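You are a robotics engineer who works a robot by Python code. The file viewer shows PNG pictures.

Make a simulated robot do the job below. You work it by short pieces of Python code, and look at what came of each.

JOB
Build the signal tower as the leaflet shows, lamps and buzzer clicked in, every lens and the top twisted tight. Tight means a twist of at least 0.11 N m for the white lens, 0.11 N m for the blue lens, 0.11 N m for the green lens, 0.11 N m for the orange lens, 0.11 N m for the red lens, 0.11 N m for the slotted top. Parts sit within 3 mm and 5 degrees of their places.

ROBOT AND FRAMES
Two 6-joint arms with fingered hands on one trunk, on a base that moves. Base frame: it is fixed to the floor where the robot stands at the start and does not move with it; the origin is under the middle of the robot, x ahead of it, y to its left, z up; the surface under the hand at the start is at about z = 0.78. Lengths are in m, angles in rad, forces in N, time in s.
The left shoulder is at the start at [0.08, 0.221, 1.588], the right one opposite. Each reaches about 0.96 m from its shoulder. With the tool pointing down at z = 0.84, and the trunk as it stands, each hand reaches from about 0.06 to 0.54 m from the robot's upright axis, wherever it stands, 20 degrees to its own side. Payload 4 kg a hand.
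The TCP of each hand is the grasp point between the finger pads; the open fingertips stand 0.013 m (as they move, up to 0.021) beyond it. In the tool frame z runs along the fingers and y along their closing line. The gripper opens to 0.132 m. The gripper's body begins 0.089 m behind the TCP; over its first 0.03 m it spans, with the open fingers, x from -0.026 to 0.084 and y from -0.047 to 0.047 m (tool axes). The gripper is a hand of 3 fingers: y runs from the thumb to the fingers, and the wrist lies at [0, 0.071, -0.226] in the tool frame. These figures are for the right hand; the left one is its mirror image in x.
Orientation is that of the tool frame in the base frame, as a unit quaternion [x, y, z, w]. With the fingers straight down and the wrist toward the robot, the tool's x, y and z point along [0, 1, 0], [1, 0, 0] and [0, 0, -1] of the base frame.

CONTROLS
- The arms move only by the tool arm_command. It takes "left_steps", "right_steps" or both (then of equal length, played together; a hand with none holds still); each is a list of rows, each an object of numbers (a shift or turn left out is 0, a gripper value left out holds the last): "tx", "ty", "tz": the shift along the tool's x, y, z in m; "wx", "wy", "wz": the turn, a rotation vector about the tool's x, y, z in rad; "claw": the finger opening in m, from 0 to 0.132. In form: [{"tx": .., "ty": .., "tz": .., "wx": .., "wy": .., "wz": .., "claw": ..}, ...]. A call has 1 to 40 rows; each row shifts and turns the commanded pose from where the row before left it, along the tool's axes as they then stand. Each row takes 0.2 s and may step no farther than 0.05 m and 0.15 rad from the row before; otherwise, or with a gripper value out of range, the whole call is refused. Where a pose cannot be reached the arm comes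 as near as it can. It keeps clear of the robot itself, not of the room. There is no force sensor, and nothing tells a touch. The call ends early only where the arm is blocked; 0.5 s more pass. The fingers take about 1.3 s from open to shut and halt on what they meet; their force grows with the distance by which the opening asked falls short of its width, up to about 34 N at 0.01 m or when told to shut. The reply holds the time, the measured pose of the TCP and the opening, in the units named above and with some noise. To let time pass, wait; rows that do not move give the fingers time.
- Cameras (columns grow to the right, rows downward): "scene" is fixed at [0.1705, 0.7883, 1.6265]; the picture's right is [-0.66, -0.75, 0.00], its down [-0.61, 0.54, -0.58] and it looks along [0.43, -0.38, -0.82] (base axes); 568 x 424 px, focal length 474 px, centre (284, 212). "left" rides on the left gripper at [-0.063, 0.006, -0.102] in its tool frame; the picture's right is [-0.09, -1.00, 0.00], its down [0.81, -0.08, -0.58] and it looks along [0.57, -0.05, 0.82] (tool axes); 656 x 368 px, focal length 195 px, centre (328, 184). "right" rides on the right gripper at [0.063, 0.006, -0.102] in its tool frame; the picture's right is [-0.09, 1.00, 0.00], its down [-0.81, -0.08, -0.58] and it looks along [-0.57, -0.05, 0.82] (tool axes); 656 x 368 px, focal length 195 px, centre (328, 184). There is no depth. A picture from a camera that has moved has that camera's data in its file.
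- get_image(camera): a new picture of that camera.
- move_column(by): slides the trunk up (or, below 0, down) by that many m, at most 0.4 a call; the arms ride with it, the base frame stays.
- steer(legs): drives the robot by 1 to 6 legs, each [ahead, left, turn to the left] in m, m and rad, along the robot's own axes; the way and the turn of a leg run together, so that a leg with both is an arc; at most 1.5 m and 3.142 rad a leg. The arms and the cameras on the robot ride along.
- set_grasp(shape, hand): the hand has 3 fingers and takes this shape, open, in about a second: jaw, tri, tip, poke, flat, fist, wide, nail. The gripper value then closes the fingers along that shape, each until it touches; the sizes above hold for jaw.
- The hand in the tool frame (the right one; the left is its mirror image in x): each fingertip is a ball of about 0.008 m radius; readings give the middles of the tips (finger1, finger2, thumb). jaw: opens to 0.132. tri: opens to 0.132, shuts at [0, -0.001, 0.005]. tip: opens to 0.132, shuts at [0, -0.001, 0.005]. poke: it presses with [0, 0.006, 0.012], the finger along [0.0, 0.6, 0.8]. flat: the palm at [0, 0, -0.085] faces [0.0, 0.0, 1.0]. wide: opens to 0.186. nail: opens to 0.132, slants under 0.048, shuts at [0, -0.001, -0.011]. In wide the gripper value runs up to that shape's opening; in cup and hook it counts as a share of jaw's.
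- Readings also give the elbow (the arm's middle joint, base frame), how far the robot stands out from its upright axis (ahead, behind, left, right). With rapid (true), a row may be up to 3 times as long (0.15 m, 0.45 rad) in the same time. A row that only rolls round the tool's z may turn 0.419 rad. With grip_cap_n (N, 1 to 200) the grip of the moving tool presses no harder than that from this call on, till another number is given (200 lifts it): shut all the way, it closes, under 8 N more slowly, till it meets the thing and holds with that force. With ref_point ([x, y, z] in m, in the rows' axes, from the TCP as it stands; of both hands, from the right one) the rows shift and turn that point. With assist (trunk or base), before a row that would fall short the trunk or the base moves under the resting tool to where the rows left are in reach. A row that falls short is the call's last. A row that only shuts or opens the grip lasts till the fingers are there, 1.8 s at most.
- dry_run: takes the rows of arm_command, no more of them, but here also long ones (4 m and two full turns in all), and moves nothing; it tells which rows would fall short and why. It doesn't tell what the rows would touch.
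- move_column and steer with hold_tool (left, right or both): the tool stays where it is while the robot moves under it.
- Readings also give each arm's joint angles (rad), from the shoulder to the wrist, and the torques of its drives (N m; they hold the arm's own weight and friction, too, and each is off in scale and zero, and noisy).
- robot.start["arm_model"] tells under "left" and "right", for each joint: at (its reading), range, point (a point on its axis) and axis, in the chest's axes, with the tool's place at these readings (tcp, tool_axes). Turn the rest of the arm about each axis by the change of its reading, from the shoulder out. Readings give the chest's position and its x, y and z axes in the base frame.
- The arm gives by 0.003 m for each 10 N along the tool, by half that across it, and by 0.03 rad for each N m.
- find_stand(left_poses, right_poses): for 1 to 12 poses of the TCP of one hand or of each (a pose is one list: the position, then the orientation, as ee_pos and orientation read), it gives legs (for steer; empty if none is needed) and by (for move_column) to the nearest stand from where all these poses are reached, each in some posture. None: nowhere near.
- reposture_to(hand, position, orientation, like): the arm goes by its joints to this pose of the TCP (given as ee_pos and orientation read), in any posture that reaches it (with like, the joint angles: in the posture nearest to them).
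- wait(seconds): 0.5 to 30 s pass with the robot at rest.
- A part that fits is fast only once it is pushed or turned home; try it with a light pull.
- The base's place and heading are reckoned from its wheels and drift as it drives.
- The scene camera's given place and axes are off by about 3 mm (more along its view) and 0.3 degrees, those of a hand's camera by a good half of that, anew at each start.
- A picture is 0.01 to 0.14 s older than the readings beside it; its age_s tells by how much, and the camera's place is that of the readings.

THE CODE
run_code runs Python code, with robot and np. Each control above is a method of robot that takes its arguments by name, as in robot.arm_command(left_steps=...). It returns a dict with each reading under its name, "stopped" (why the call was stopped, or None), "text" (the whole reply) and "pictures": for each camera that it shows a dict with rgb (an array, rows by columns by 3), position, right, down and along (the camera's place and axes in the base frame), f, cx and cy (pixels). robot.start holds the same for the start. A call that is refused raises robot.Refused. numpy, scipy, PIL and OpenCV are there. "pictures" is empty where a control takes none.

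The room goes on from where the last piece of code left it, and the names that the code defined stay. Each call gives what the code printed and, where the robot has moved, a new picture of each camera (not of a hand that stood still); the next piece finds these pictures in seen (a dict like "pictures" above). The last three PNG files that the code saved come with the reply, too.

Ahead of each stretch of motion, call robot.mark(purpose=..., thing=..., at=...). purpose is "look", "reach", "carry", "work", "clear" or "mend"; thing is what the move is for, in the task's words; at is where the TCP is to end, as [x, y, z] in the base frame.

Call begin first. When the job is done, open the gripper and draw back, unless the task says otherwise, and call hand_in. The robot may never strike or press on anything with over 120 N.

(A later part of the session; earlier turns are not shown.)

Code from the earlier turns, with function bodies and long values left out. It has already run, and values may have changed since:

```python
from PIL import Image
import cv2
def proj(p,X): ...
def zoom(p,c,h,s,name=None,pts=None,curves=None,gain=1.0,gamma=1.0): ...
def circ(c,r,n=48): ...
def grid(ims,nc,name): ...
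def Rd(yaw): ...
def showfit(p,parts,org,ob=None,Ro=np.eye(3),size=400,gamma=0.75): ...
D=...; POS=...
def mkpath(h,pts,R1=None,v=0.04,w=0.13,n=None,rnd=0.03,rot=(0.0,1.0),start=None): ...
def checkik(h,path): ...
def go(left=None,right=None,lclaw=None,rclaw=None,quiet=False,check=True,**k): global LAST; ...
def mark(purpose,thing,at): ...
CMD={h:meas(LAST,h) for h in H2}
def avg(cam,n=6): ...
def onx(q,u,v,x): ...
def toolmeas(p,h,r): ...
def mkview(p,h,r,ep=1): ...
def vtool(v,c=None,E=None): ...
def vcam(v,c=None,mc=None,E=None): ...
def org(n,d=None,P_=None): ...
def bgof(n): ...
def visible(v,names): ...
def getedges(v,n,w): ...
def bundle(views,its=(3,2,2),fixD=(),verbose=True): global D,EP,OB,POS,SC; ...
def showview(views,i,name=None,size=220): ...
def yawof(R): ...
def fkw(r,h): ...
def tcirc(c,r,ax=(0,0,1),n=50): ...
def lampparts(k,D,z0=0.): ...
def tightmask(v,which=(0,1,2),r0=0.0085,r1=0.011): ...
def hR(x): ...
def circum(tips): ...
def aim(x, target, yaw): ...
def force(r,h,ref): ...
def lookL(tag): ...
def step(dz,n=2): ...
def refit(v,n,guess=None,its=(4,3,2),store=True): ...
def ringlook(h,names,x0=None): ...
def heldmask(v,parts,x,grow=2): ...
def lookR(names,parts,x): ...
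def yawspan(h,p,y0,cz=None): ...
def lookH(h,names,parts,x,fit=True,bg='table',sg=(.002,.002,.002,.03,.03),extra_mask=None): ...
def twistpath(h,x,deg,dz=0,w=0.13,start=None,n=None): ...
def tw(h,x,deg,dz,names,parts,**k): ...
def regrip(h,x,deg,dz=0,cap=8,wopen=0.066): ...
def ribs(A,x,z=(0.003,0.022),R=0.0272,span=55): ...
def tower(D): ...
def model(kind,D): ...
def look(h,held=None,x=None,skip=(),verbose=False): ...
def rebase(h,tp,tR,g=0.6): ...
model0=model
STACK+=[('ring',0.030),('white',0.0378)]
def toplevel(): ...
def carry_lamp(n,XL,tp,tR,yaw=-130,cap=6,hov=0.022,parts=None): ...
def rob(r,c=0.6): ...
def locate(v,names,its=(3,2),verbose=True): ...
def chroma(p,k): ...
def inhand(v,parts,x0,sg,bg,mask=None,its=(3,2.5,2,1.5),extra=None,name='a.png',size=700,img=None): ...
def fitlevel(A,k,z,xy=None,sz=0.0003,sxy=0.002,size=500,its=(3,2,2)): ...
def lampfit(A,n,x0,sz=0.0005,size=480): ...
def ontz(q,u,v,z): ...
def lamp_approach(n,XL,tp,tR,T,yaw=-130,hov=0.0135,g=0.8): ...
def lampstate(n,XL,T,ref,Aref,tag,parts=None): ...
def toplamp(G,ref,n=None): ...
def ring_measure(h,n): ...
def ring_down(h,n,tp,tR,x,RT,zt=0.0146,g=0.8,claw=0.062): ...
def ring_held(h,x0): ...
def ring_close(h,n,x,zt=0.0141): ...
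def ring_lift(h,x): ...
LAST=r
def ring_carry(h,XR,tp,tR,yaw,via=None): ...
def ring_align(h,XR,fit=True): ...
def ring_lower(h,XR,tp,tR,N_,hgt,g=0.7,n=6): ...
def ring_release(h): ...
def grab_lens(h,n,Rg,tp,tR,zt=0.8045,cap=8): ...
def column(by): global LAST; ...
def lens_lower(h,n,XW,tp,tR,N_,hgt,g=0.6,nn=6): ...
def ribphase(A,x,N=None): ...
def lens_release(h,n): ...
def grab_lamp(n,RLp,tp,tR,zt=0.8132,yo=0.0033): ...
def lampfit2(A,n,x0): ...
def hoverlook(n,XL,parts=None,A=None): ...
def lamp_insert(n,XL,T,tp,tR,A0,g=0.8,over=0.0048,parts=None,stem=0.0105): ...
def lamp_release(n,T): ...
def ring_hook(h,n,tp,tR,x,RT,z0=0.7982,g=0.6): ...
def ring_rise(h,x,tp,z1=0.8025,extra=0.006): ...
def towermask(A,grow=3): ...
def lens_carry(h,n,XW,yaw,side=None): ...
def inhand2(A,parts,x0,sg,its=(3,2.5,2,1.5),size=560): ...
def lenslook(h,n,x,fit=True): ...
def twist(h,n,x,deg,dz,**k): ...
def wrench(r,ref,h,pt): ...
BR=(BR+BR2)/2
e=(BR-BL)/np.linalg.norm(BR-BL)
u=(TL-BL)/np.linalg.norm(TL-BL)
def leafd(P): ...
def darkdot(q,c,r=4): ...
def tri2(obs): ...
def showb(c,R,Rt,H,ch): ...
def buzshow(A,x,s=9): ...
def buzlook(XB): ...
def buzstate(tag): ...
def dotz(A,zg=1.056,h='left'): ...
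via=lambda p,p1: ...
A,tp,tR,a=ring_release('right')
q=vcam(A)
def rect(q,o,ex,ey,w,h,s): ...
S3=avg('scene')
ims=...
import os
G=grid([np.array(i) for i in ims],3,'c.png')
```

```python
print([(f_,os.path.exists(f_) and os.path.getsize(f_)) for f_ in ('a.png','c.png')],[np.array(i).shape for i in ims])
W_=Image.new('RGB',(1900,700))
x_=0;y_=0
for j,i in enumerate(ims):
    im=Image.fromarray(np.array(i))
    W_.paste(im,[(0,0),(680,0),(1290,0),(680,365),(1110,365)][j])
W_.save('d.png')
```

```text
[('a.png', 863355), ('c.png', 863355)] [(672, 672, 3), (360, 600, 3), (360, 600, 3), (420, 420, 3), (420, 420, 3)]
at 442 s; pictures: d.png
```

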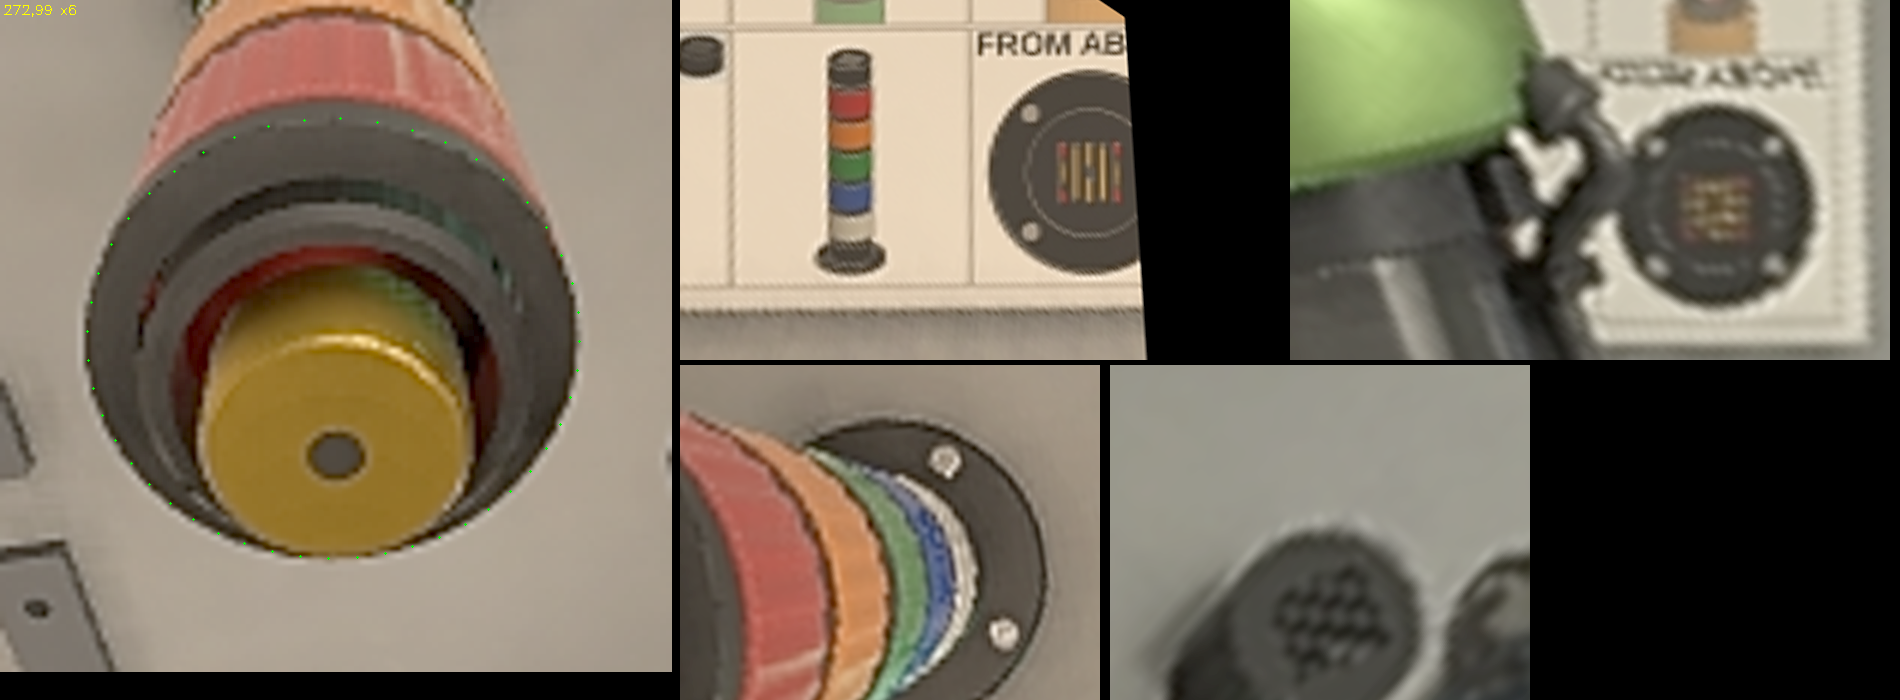

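```python
n='top';Rg=Rd(152);hov=np.r_[POS[n],0.845];p=CMD['right'][0]
mark('reach','slotted top',hov)
pa=mkpath('right',[p+[0,0,0.048],np.r_[(p*0.45+hov*0.55)[:2],1.04],hov+[-0.01,-0.005,0.05],hov],Rg,v=0.042,rnd=0.035,rot=(0.15,0.9))
print([np.round(q_[0],3).tolist() for q_ in pa]);print(checkik('right',pa))
print('leaflet clearance',round(min(leafd(q_[0]+q_[1]@np.array(v)) for q_ in pa for v in ([-.012,.05,.005],[0,-.05,.005],[-.02,.07,-.05],[0,-.07,-.05],[0,0,-.115])),3))
go(right=pa,rclaw=[None]*5+[0.08]*(len(pa)-5),quiet=True)
A,tp,tR=look('right')
x=refit(A,n,store=True);q=vcam(A)
im=np.array(rect(q,np.r_[POS['top']+[0.035,0.035],D['zt']+D['Ht']],np.array([0,-1.,0]),np.array([-1.,0,0]),0.07,0.07,7000))
def slotang(q,c,z):
    im=np.array(rect(q,np.r_[c+[0.02,0.02],z],np.array([0,-1.,0]),np.array([-1.,0,0]),0.04,0.04,5000)).astype(float).mean(2)
    gx=cv2.Sobel(im,cv2.CV_64F,1,0,ksize=5);gy=cv2.Sobel(im,cv2.CV_64F,0,1,ksize=5);yy,xx=np.mgrid[:200,:200];m=np.hypot(xx-100,yy-100)<55
    wx,wy=-gy[m],-gx[m];an=0.5*np.arctan2(2*(wx*wy).sum(),(wx*wx-wy*wy).sum());return (np.degrees(an)+90)%180
s0=slotang(q,POS['top'],D['zt']+D['Ht']);print('slots along',s0)
grid([showfit(q,model(n,D),org(n),None,size=480),im],2,'a.png')
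```

```text
[[0.592, 0.306, 1.061], [0.592, 0.306, 1.074], [0.6, 0.301, 1.093], [0.628, 0.285, 1.089], [0.66, 0.266, 1.078], [0.693, 0.247, 1.067], [0.727, 0.227, 1.055], [0.76, 0.208, 1.042], [0.789, 0.189, 1.02], [0.814, 0.173, 0.993], [0.839, 0.156, 0.966], [0.864, 0.139, 0.939], [0.888, 0.123, 0.913], [0.905, 0.114, 0.887], [0.911, 0.114, 0.865], [0.914, 0.116, 0.852], [0.915, 0.116, 0.845]]
right ok margin 0.20 j5 end [ 0.03  0.57  0.86 -0.58 -0.99 -2.12]
leaflet clearance 0.081
right at [0.9161 0.1158 0.843 ] yaw 151.9 err [ 0.7 -0.7 -2. ] [ 1.9 -0.3 -2. ] n 112
top [0.9154 0.1165] moved mm [-0.  0.] 112 0.12
slots along 21.6291512495052
at 446 s; pictures: scene, right, a.png
```

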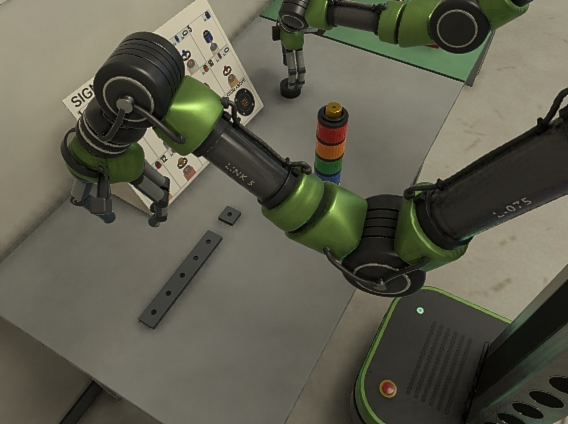

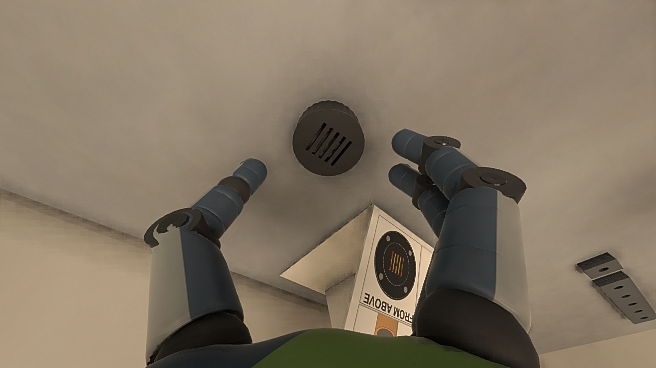

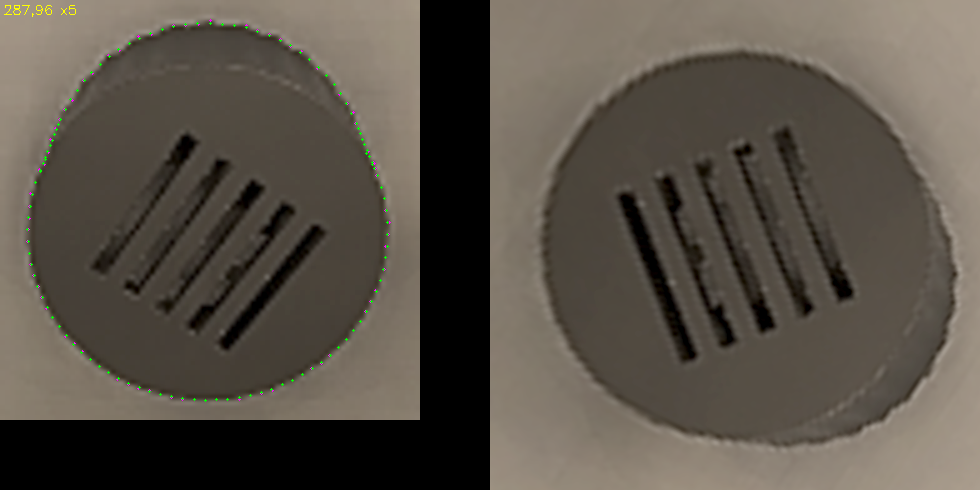

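```python
mark('reach','slotted top',np.r_[POS[n],0.801])
A,tp,tR,XW=grab_lens('right',n,Rg,tp,tR,zt=0.801)
```

```text
right at [0.9157 0.1167 0.8016] yaw 152.0 err [0.1 0.4 0.6] [ 2.3  0.2 -0.6] n 0
[[0.0122, 0.033, 0.0052], [-0.0118, 0.0326, 0.0044], [0.0001, -0.0334, 0.0037]] 0.0489
inhand mm [ 0.5  1.2 19.8] tilt deg [0.4 0.1] sd [0.2 0.2 0.3] [0.8 1. ] n 75 med 0.14
at 450 s; pictures: scene, right, a.png
```

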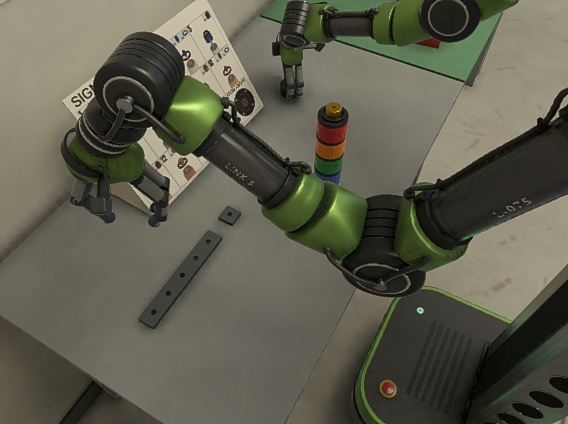

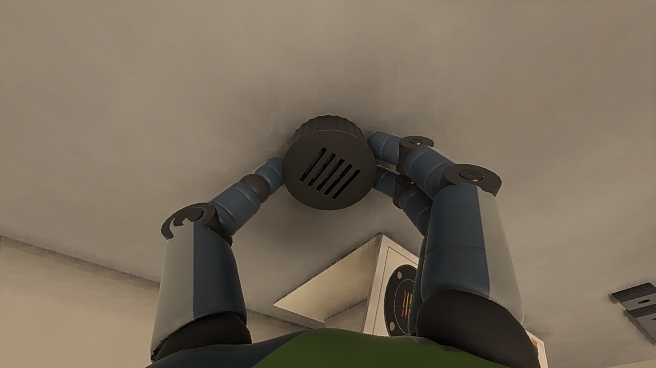

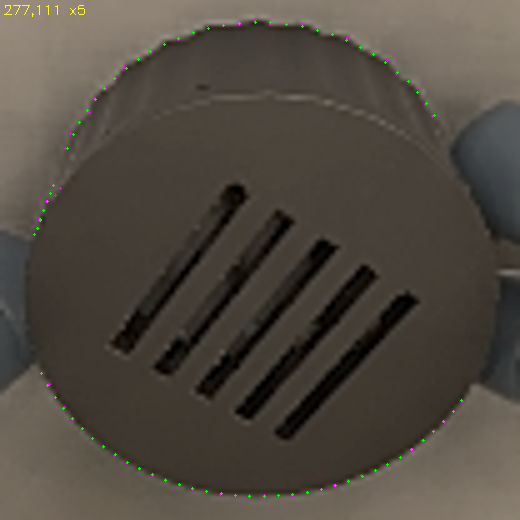

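```python
mark('carry','slotted top',np.r_[POS['base'],1.058])
XW[2]=0.0205
column(0.135)
A,tp,tR,x2,N_=lens_carry('right',n,XW,218.5)
print(LAST['right_fingertips'])
```

```text
column [0.1679, 0.1589, 1.586] [-0.839, 0.001] None
left pos [0.5977 0.6989 1.2263] err mm [-2.3 -1.1 -3.7] rot mrad [-2.5 -1.2  1.4] w 0.0454 tq [-0.76, 15.36, 0.53, 6.38, -0.16, 0.57, -0.03]
right pos [0.9151 0.1176 0.9355] err mm [-0.5  1.2 -0.5] rot mrad [-1.   1.7  0.1] w 0.0489 tq [-0.18, 21.71, -0.19, 9.04, -0.4, 0.45, 0.14]
right at [0.5892 0.3088 1.0835] yaw -141.7 err [-2.2  1.4  1. ] [-2.5 -0.4 -3.4] n 191
inhand mm [ 0.3  1.  19.9] tilt deg [0.7 0.3] n 55 med 0.1
lens off neck top [-2.2  1.7 21.7] [-0.007  0.001  1.   ] z 1063.6 tq [1.38, 11.19, -0.46, 8.93, -0.1, 0.8, 0.12]
[[0.0116, 0.0317, 0.0055], [-0.0118, 0.0326, 0.0044], [0.0001, -0.0334, 0.0037]]
at 456 s; pictures: scene, right, left, a.png
```

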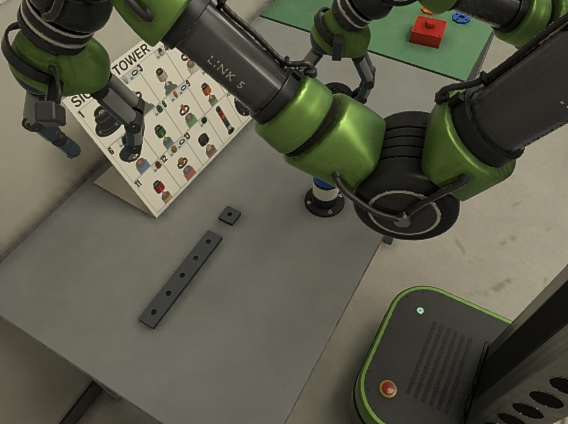

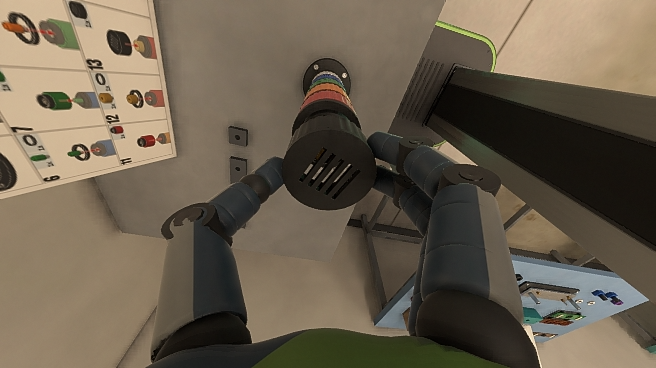

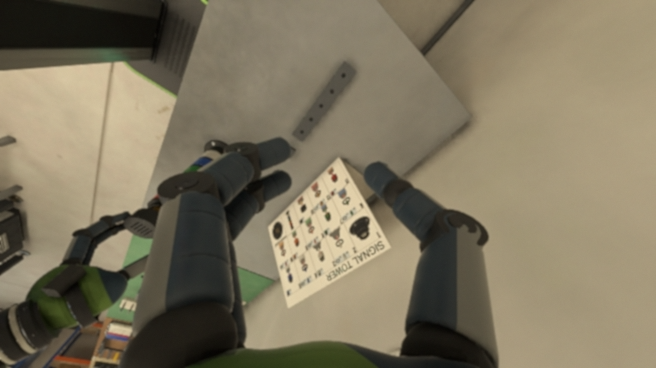

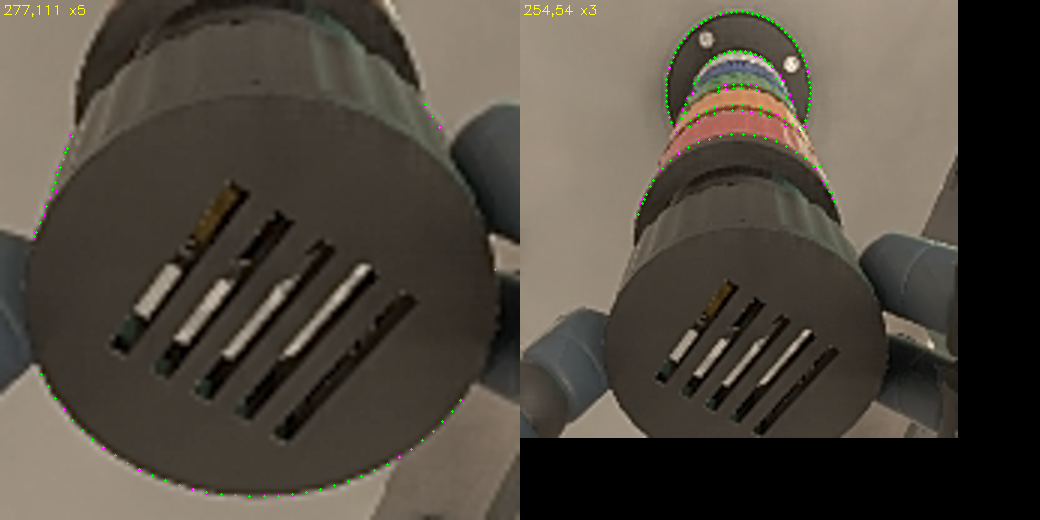

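```python
XW=np.array([0.0002,0.0010,0.0203,np.radians(0.4),np.radians(0.1)])
rebase('right',tp,tR,0.7)
p1,R1=aim(XW,N_+[0,0,0.0035],218.5)
go(right=mkpath('right',[p1+[0,0,0.011],p1],R1,n=6,rnd=0.003,rot=(0,0.6)),quiet=True)
A,tp,tR,x2,N_=lenslook('right',n,XW);ref0=LAST;print('by XW',((tp+tR@XW[:3]-N_)*1e3).round(1),(tR@hR(XW))[:,2].round(3))
```

```text
right at [0.5909 0.307  1.0637] yaw -141.3 err [-0.6 -0.  -2. ] [ 0.6 -2.3  4. ] n 199
inhand mm [ 0.6  0.4 19.5] tilt deg [0.3 0.1] n 52 med 0.13
lens off neck top [0.2 0.  2.3] [-0.001  0.     1.   ] z 1044.3 tq [0.09, 10.76, -0.28, 9.25, -0.2, 0.85, 0.15]
by XW [-0.5 -0.   1.5] [-0.002 -0.001  1.   ]
at 458 s; pictures: scene, right, a.png
```

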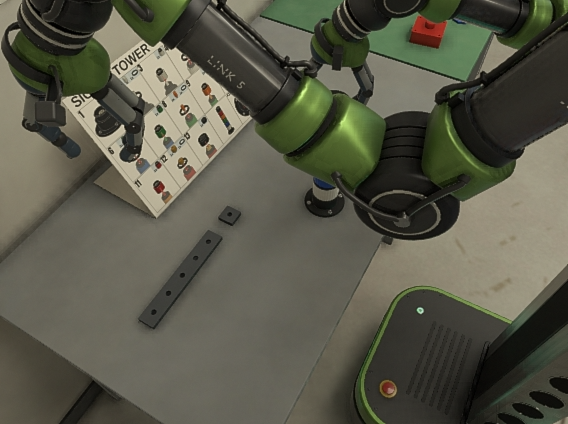

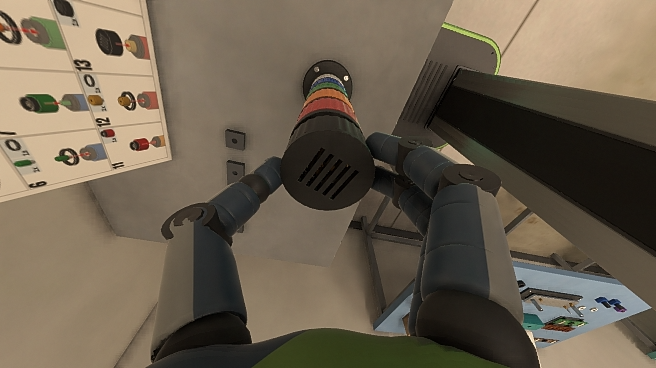

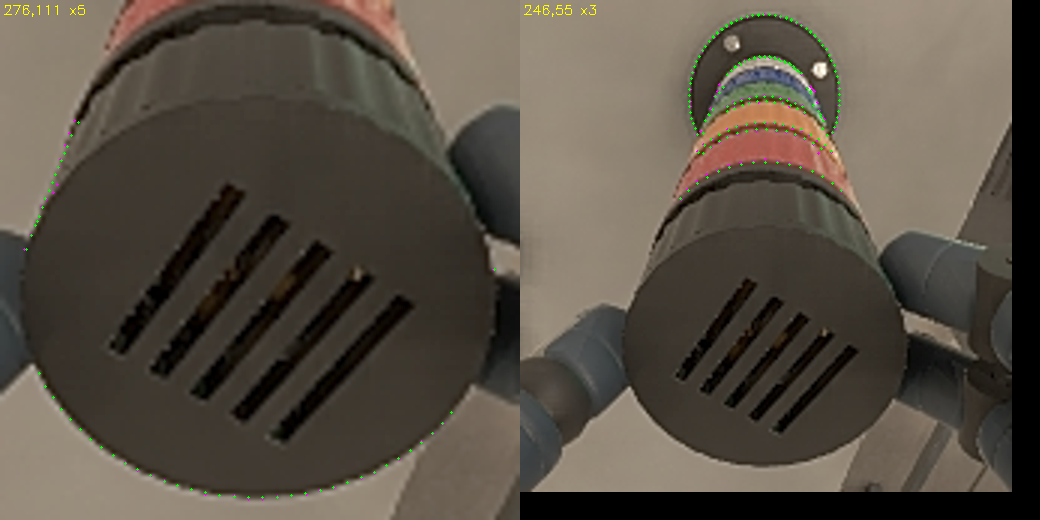

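```python
XW=np.array([0.0004,0.0005,0.0198,np.radians(0.3),np.radians(0.1)])
A,tp,tR,x2=lens_lower('right',n,XW,tp,tR,N_,-0.0058,g=0.7)
print(force(LAST,'right',ref0),wrench(LAST,ref0,'right',np.array([0,0,.005])))
print('slots',slotang(vcam(A),POS['base'],(tp+tR@x2[:3])[2]+D['Ht']))
```

```text
right at [0.5912 0.3072 1.0589] yaw -141.2 err [-0.4  0.3  1. ] [ 3.1 -4.5  4.6] n 205
inhand mm [ 0.4  0.7 19.1] tilt deg [0.3 0. ] n 50 med 0.08
lens off neck top [ 0.1  0.3 -2.2] [-0.003 -0.003  1.   ] z 1039.8 tq [1.18, 10.1, -0.8, 7.64, 0.08, 0.87, 0.14]
   by XW [ 0.3  0.4 -2.8]
(array([ 1.09, -0.66, -1.61,  0.28,  0.02, -0.01]), np.float64(-2.9)) (array([ 1.25,  0.66, -4.24,  0.04,  0.04,  0.07]), array([0.67, 0.52, 1.15, 0.08, 0.08, 0.09]))
slots 91.2745835630043
at 459 s; pictures: scene, right, a.png
```

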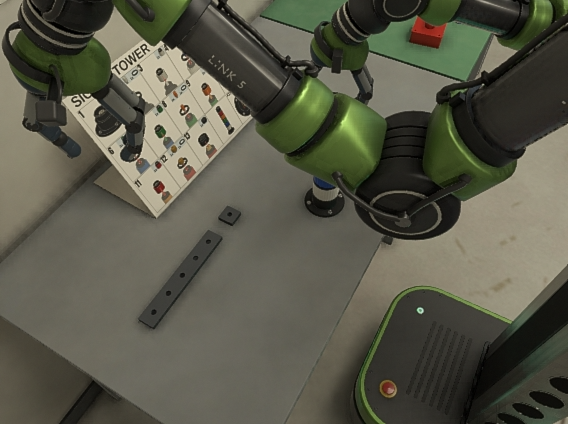

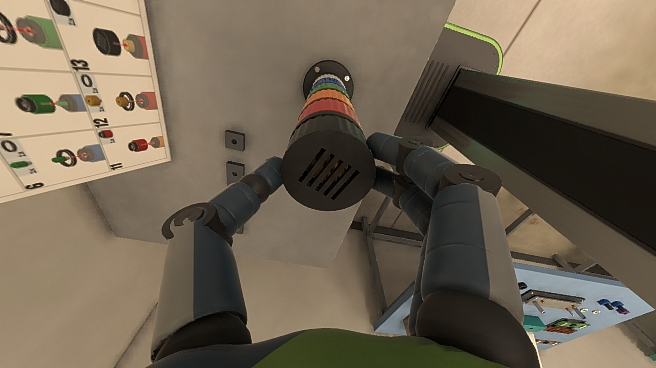

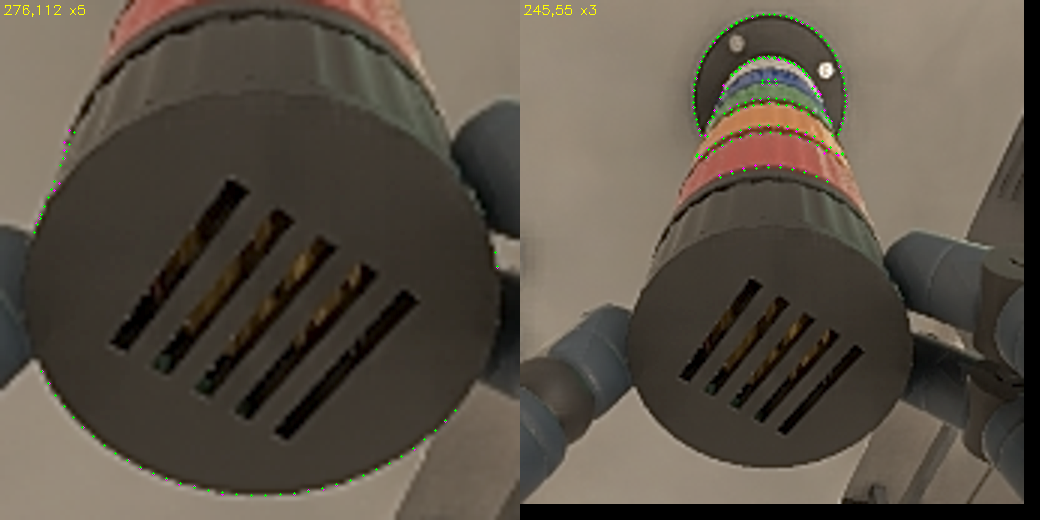

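```python
XT=np.r_[x2[:3],0,0]
p,R=CMD['right'];print('cmd centre off axis',((p+R@XT[:3])[:2]-POS['base'])*1e3,R[:,2])
for dg in (-86,-84):
    try: print(dg,checkik('right',twistpath('right',XT,dg,-0.0012)))
    except Exception as ex_: print(dg,ex_)
mark('work','slotted top',np.r_[POS['base'],1.056])
A,tp,tR,x2=twist('right',n,x2,-84,-0.0015);ref1=LAST;print(LAST['right_fingertips'])
print('slots',slotang(vcam(A),POS['base'],(tp+tR@x2[:3])[2]+D['Ht']))
```

```text
cmd centre off axis [ 0.36529413 -0.04415134] [-0.00655007 -0.00298004 -0.99997411]
-86 right ok margin 0.05 j5 end [-0.68  0.19  1.65 -0.72 -1.96 -1.54]
-84 right ok margin 0.07 j5 end [-0.68  0.18  1.66 -0.72 -1.94 -1.56]
right at [0.5919 0.3056 1.0573] yaw 134.9 err [ 0.  -0.2  0.8] [ 1.4 -4.8  6.4] n 215
inhand mm [ 0.7  1.  18.6] tilt deg [0.4 0. ] n 50 med 0.12
lens off neck top [ 0.  -0.3 -3.2] [-0.006 -0.002  1.   ] z 1038.7 tq [1.51, 13.24, -0.15, 6.74, -0.59, 0.7, 0.35]
[[0.0122, 0.0327, 0.0049], [-0.0119, 0.032, 0.0043], [0.0, -0.0332, 0.0033]]
slots 5.519953314230065
at 462 s; pictures: scene, right, a.png
```

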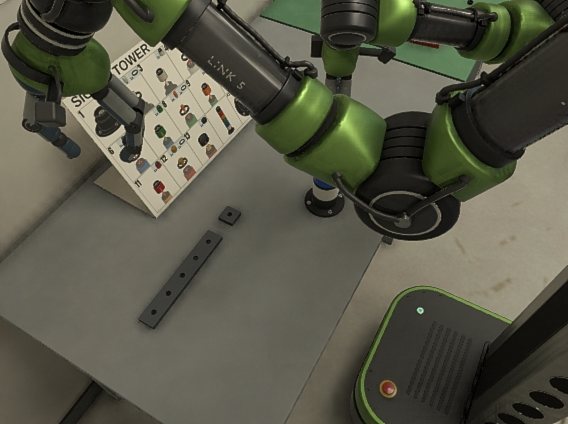

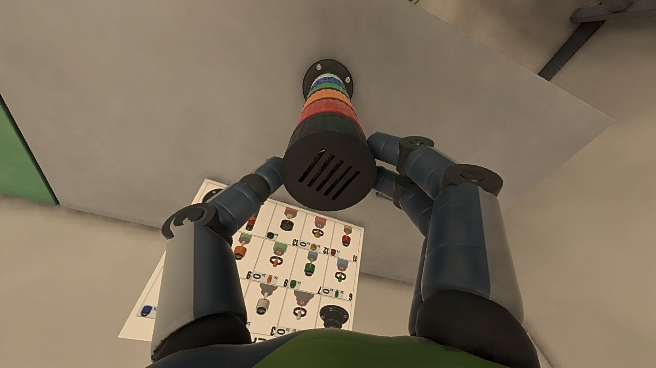

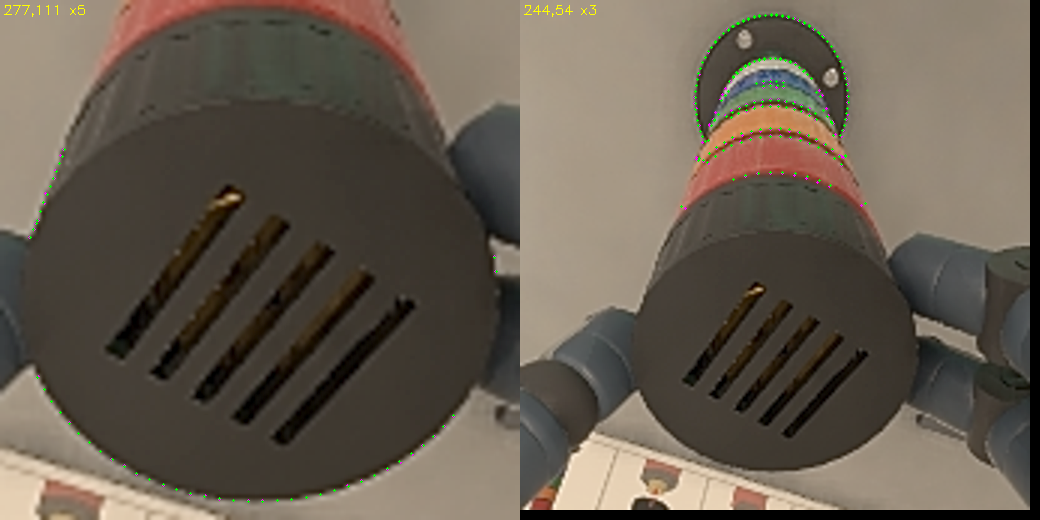

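```python
XT=np.r_[0.0003,0.0008,0.0186,0,0]
print(checkik('right',twistpath('right',XT,85.5,0.0018)))
regrip('right',XT,85.5,0.0018,cap=12)
A,tp,tR,x2,_=lenslook('right',n,XT);print(LAST['right_fingertips'],'slots',slotang(vcam(A),POS['base'],(tp+tR@x2[:3])[2]+D['Ht']))
pa=twistpath('right',XT,-86.5,-0.0025);print(checkik('right',pa))
go(right=pa,quiet=True)
A,tp,tR=look('right',model0(n,D),XT)
x0=np.r_[tR.T@(np.r_[POS['base'],1.0373]-tp),0,0]
A,tp,tR,x2,_=lenslook('right',n,x0)
print(wrench(LAST,ref1,'right',np.array([0,0,.005])),LAST['right_fingertips'],'slots',slotang(vcam(A),POS['base'],(tp+tR@x2[:3])[2]+D['Ht']))
```

```text
right ok margin 0.07 j6 end [-0.56 -0.02  1.91 -0.13 -1.22 -2.94]
right at [0.5916 0.3071 1.0576] yaw -140.2 err [-0.   0.  -0.6] [-3.  -2.9 -2.7] n 205
inhand mm [ 0.2  1.1 18.9] tilt deg [0.3 0.1] n 51 med 0.09
lens off neck top [ 0.1 -0.  -3.3] [-0.002  0.003  1.   ] z 1038.7 tq [0.08, 10.25, -0.33, 9.41, -0.07, 0.73, 0.18]
[[0.0122, 0.0327, 0.0049], [-0.0121, 0.0338, 0.0052], [0.0, -0.0332, 0.0033]] slots 6.20939246984419
right ok margin 0.06 j5 end [-0.68  0.18  1.66 -0.72 -1.95 -1.55]
right at [0.5917 0.3047 1.0552] yaw 134.4 err [-0.2 -1.1 -0.5] [ 1.5  1.6 16.1] n 207
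right at [0.5916 0.3047 1.0552] yaw 134.4 err [-0.3 -1.1 -0.5] [ 1.6  1.5 16.1] n 213
inhand mm [-0.2  1.4 17.8] tilt deg [ 0.4 -0.1] n 52 med 0.09
lens off neck top [ 0.  -0.2 -4.5] [-0.    -0.004  1.   ] z 1037.4 tq [2.18, 15.54, -0.74, 8.45, -0.76, 0.55, 0.8]
(array([ 0.34,  1.03,  4.17,  0.02,  0.02, -0.5 ]), array([0.52, 0.57, 1.03, 0.08, 0.08, 0.07])) [[0.0122, 0.0327, 0.0049], [-0.0121, 0.0338, 0.0052], [0.0003, -0.0316, 0.0028]] slots 114.60719246013804
at 471 s; pictures: scene, a.png
```

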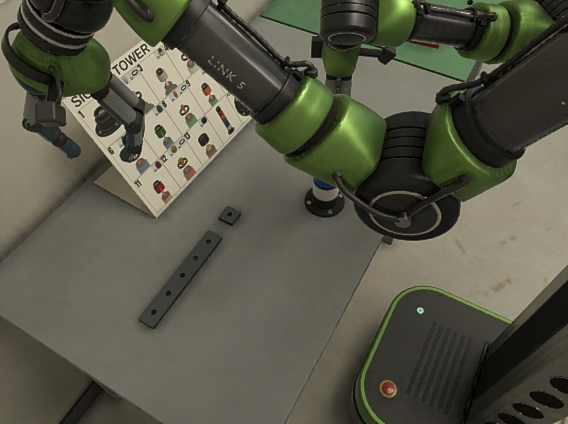

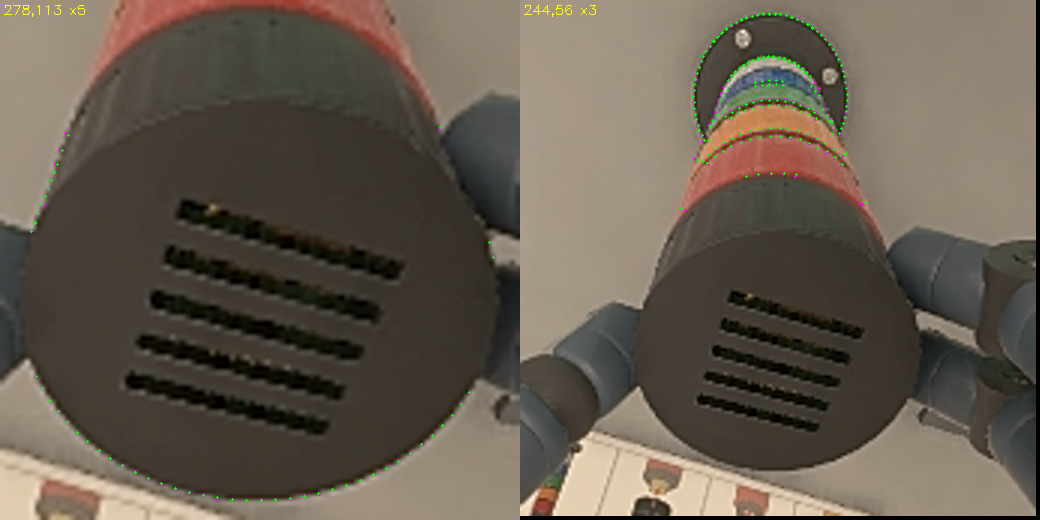

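```python
end=np.array([0.635,0.10,1.11])
mark('clear','slotted top',end)
print(yawspan('right',end,180))
go(right=[CMD['right']],rclaw=0.08,quiet=True)
STACK.append(('top',1.0373-D['zt']))
A,tp,tR=look('right');xt,a=fitlevel(A,'top',1.0373-D['zt'],sz=0.003,size=560);print('slots',slotang(vcam(A),POS['base'],1.0373+D['Ht']))
p=CMD['right'][0]
pa=mkpath('right',[p+[0,0,0.058],end],Rd(186),v=0.03,rnd=0.02,rot=(0,0.8));print([np.round(q_[0],3).tolist() for q_ in pa],checkik('right',pa))
go(right=pa,quiet=True)
A,tp,tR=look('right');q=vcam(A)
cv=[circ(np.r_[POS['base'],D['zt']+z_],0.0277,36) for k_,z_ in STACK if k_ in('white','blue','green','orange','red','top')]+[circ(np.r_[POS['base'],1.0373+D['Ht']],0.0277,36)]
c=proj(q,np.r_[POS['base'],0.95]).astype(int)
grid([zoom(q,tuple(c),85,5,gamma=0.7),zoom(q,tuple(c),85,5,gamma=0.7,curves=cv)],2,'a.png');grid([a],1,'b.png')
```

```text
[120, 192]
right at [0.5926 0.3053 1.0547] yaw 133.9 err [ 0.7 -0.5 -1. ] [1.3 0.2 6.2] n 287
level top off [-0.1 -0. ] z 1037.4 n 54 med 0.08
slots 114.68481926212047
[[0.592, 0.306, 1.062], [0.592, 0.306, 1.076], [0.592, 0.305, 1.099], [0.596, 0.285, 1.113], [0.602, 0.256, 1.113], [0.608, 0.227, 1.112], [0.614, 0.199, 1.112], [0.62, 0.17, 1.111], [0.626, 0.142, 1.111], [0.631, 0.119, 1.11], [0.634, 0.106, 1.11], [0.635, 0.1, 1.11]] right ok margin 0.06 j5 end [-0.08 -0.21  2.26 -0.21 -1.38 -2.85]
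right at [0.6353 0.0989 1.1086] yaw -173.9 err [ 0.3 -1.1 -1.4] [0.9 3.5 2.1] n 346
at 475 s; pictures: scene, right, a.png, b.png
```

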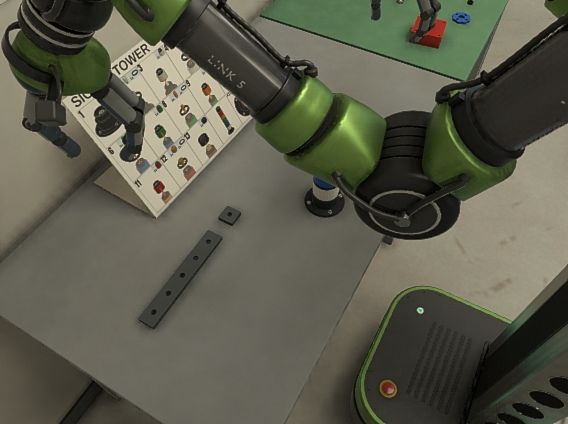

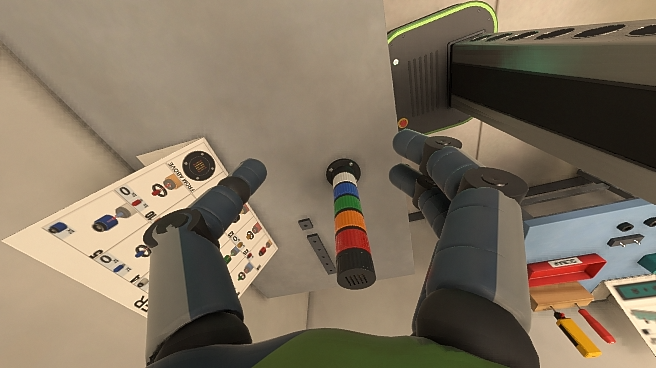

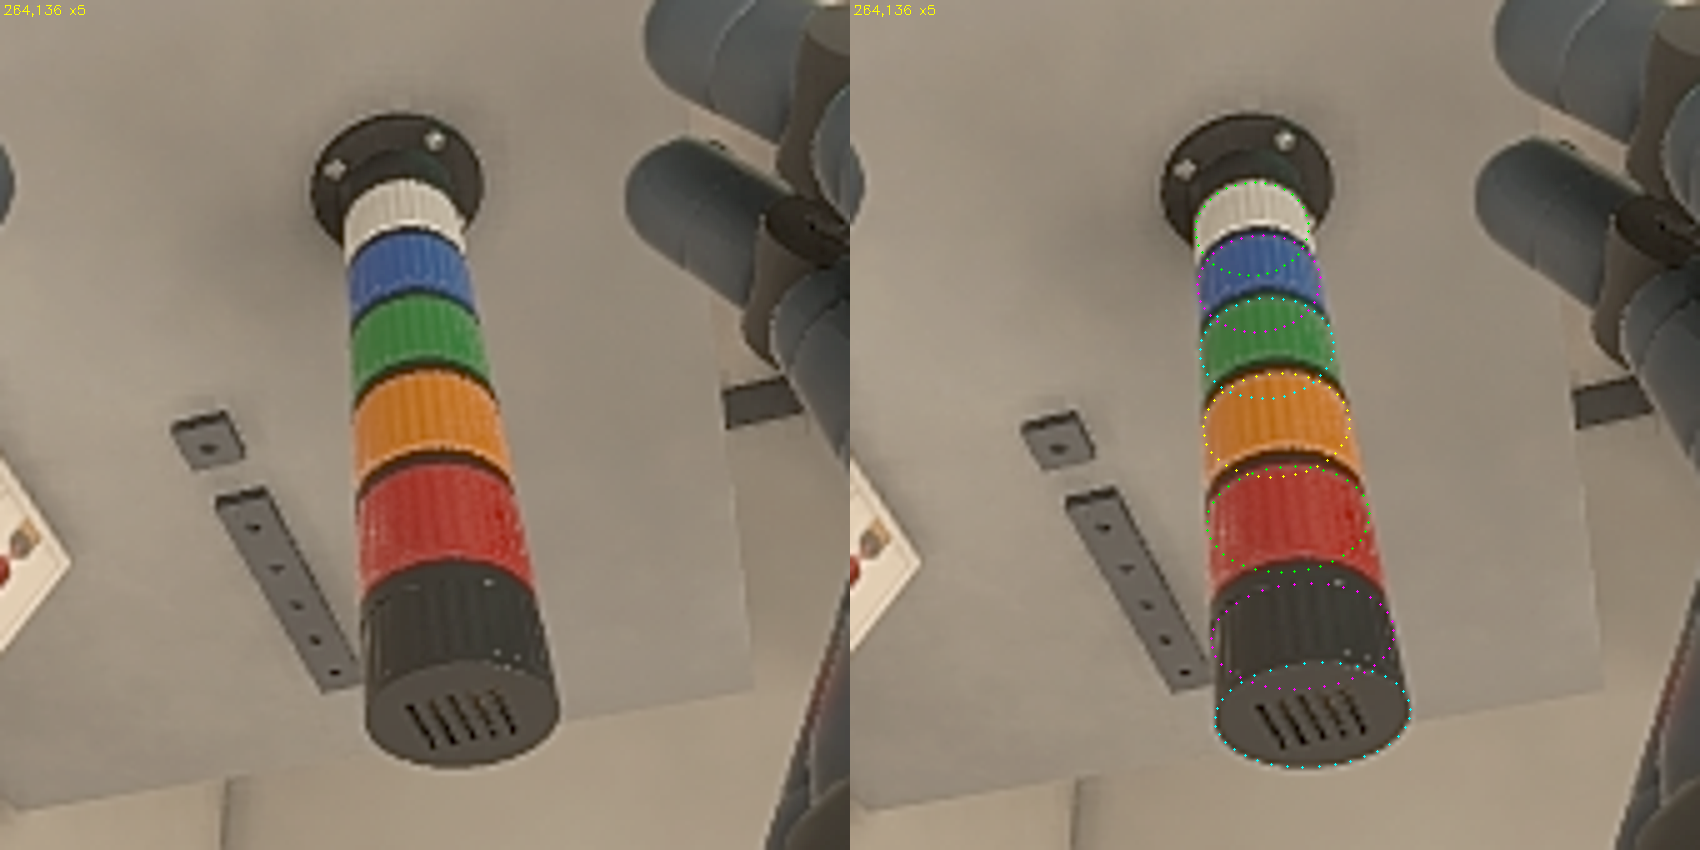

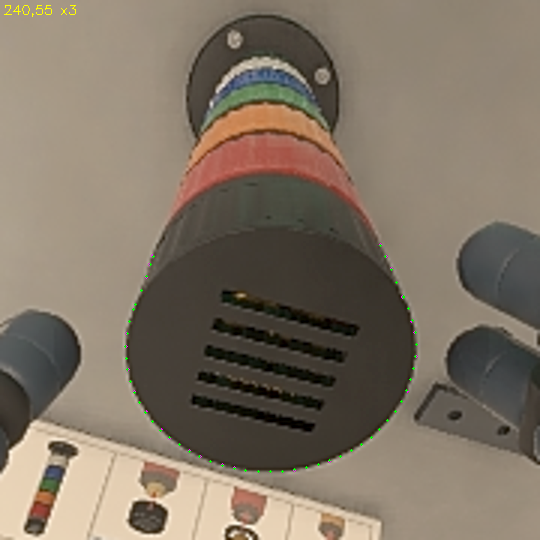

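```python
s_0=robot.start['pictures']['scene']['rgb'];s_1=avg('scene')['rgb']
s_1=np.clip(s_1,0,255).astype(np.uint8)
bl=((s_0.astype(float)+s_1.astype(float))/2).astype(np.uint8)
Image.fromarray(np.hstack([s_0,s_1,bl])).save('a.png')
print(LAST['left_width'],LAST['right_width'],LAST['left_elbow'],LAST['right_elbow'])
```

```text
0.0454 0.0794 [0.3173, 0.4912, 1.2572] [0.2728, -0.0433, 1.2122]
at 475 s; pictures: a.png
```

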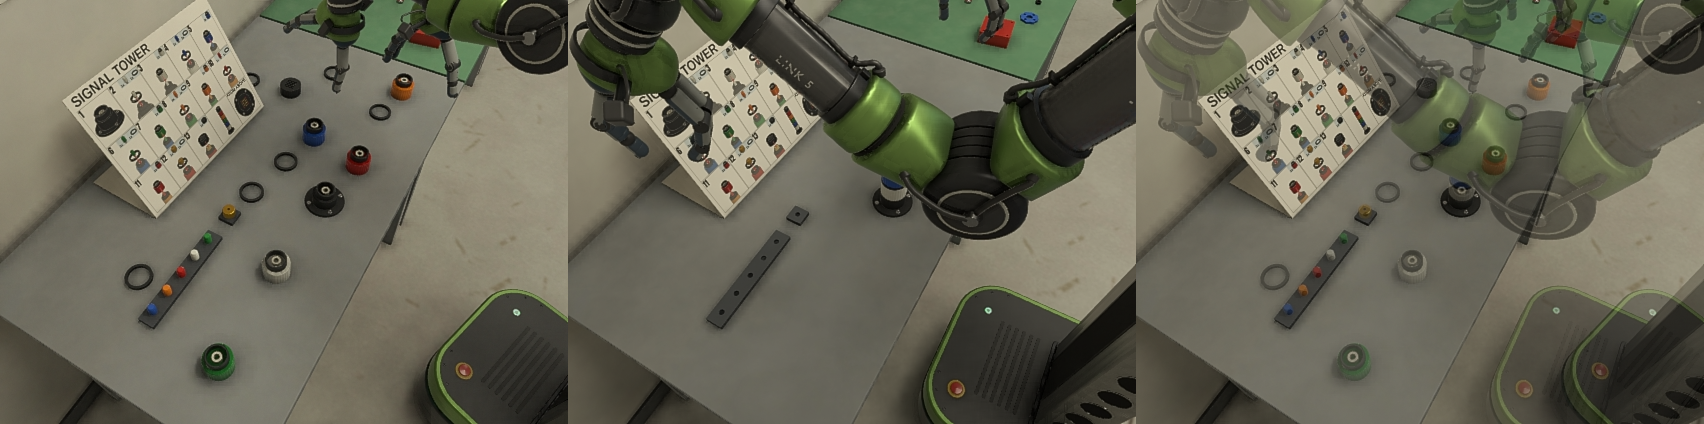

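Request:
hand_in()

```text
Handed in.
```

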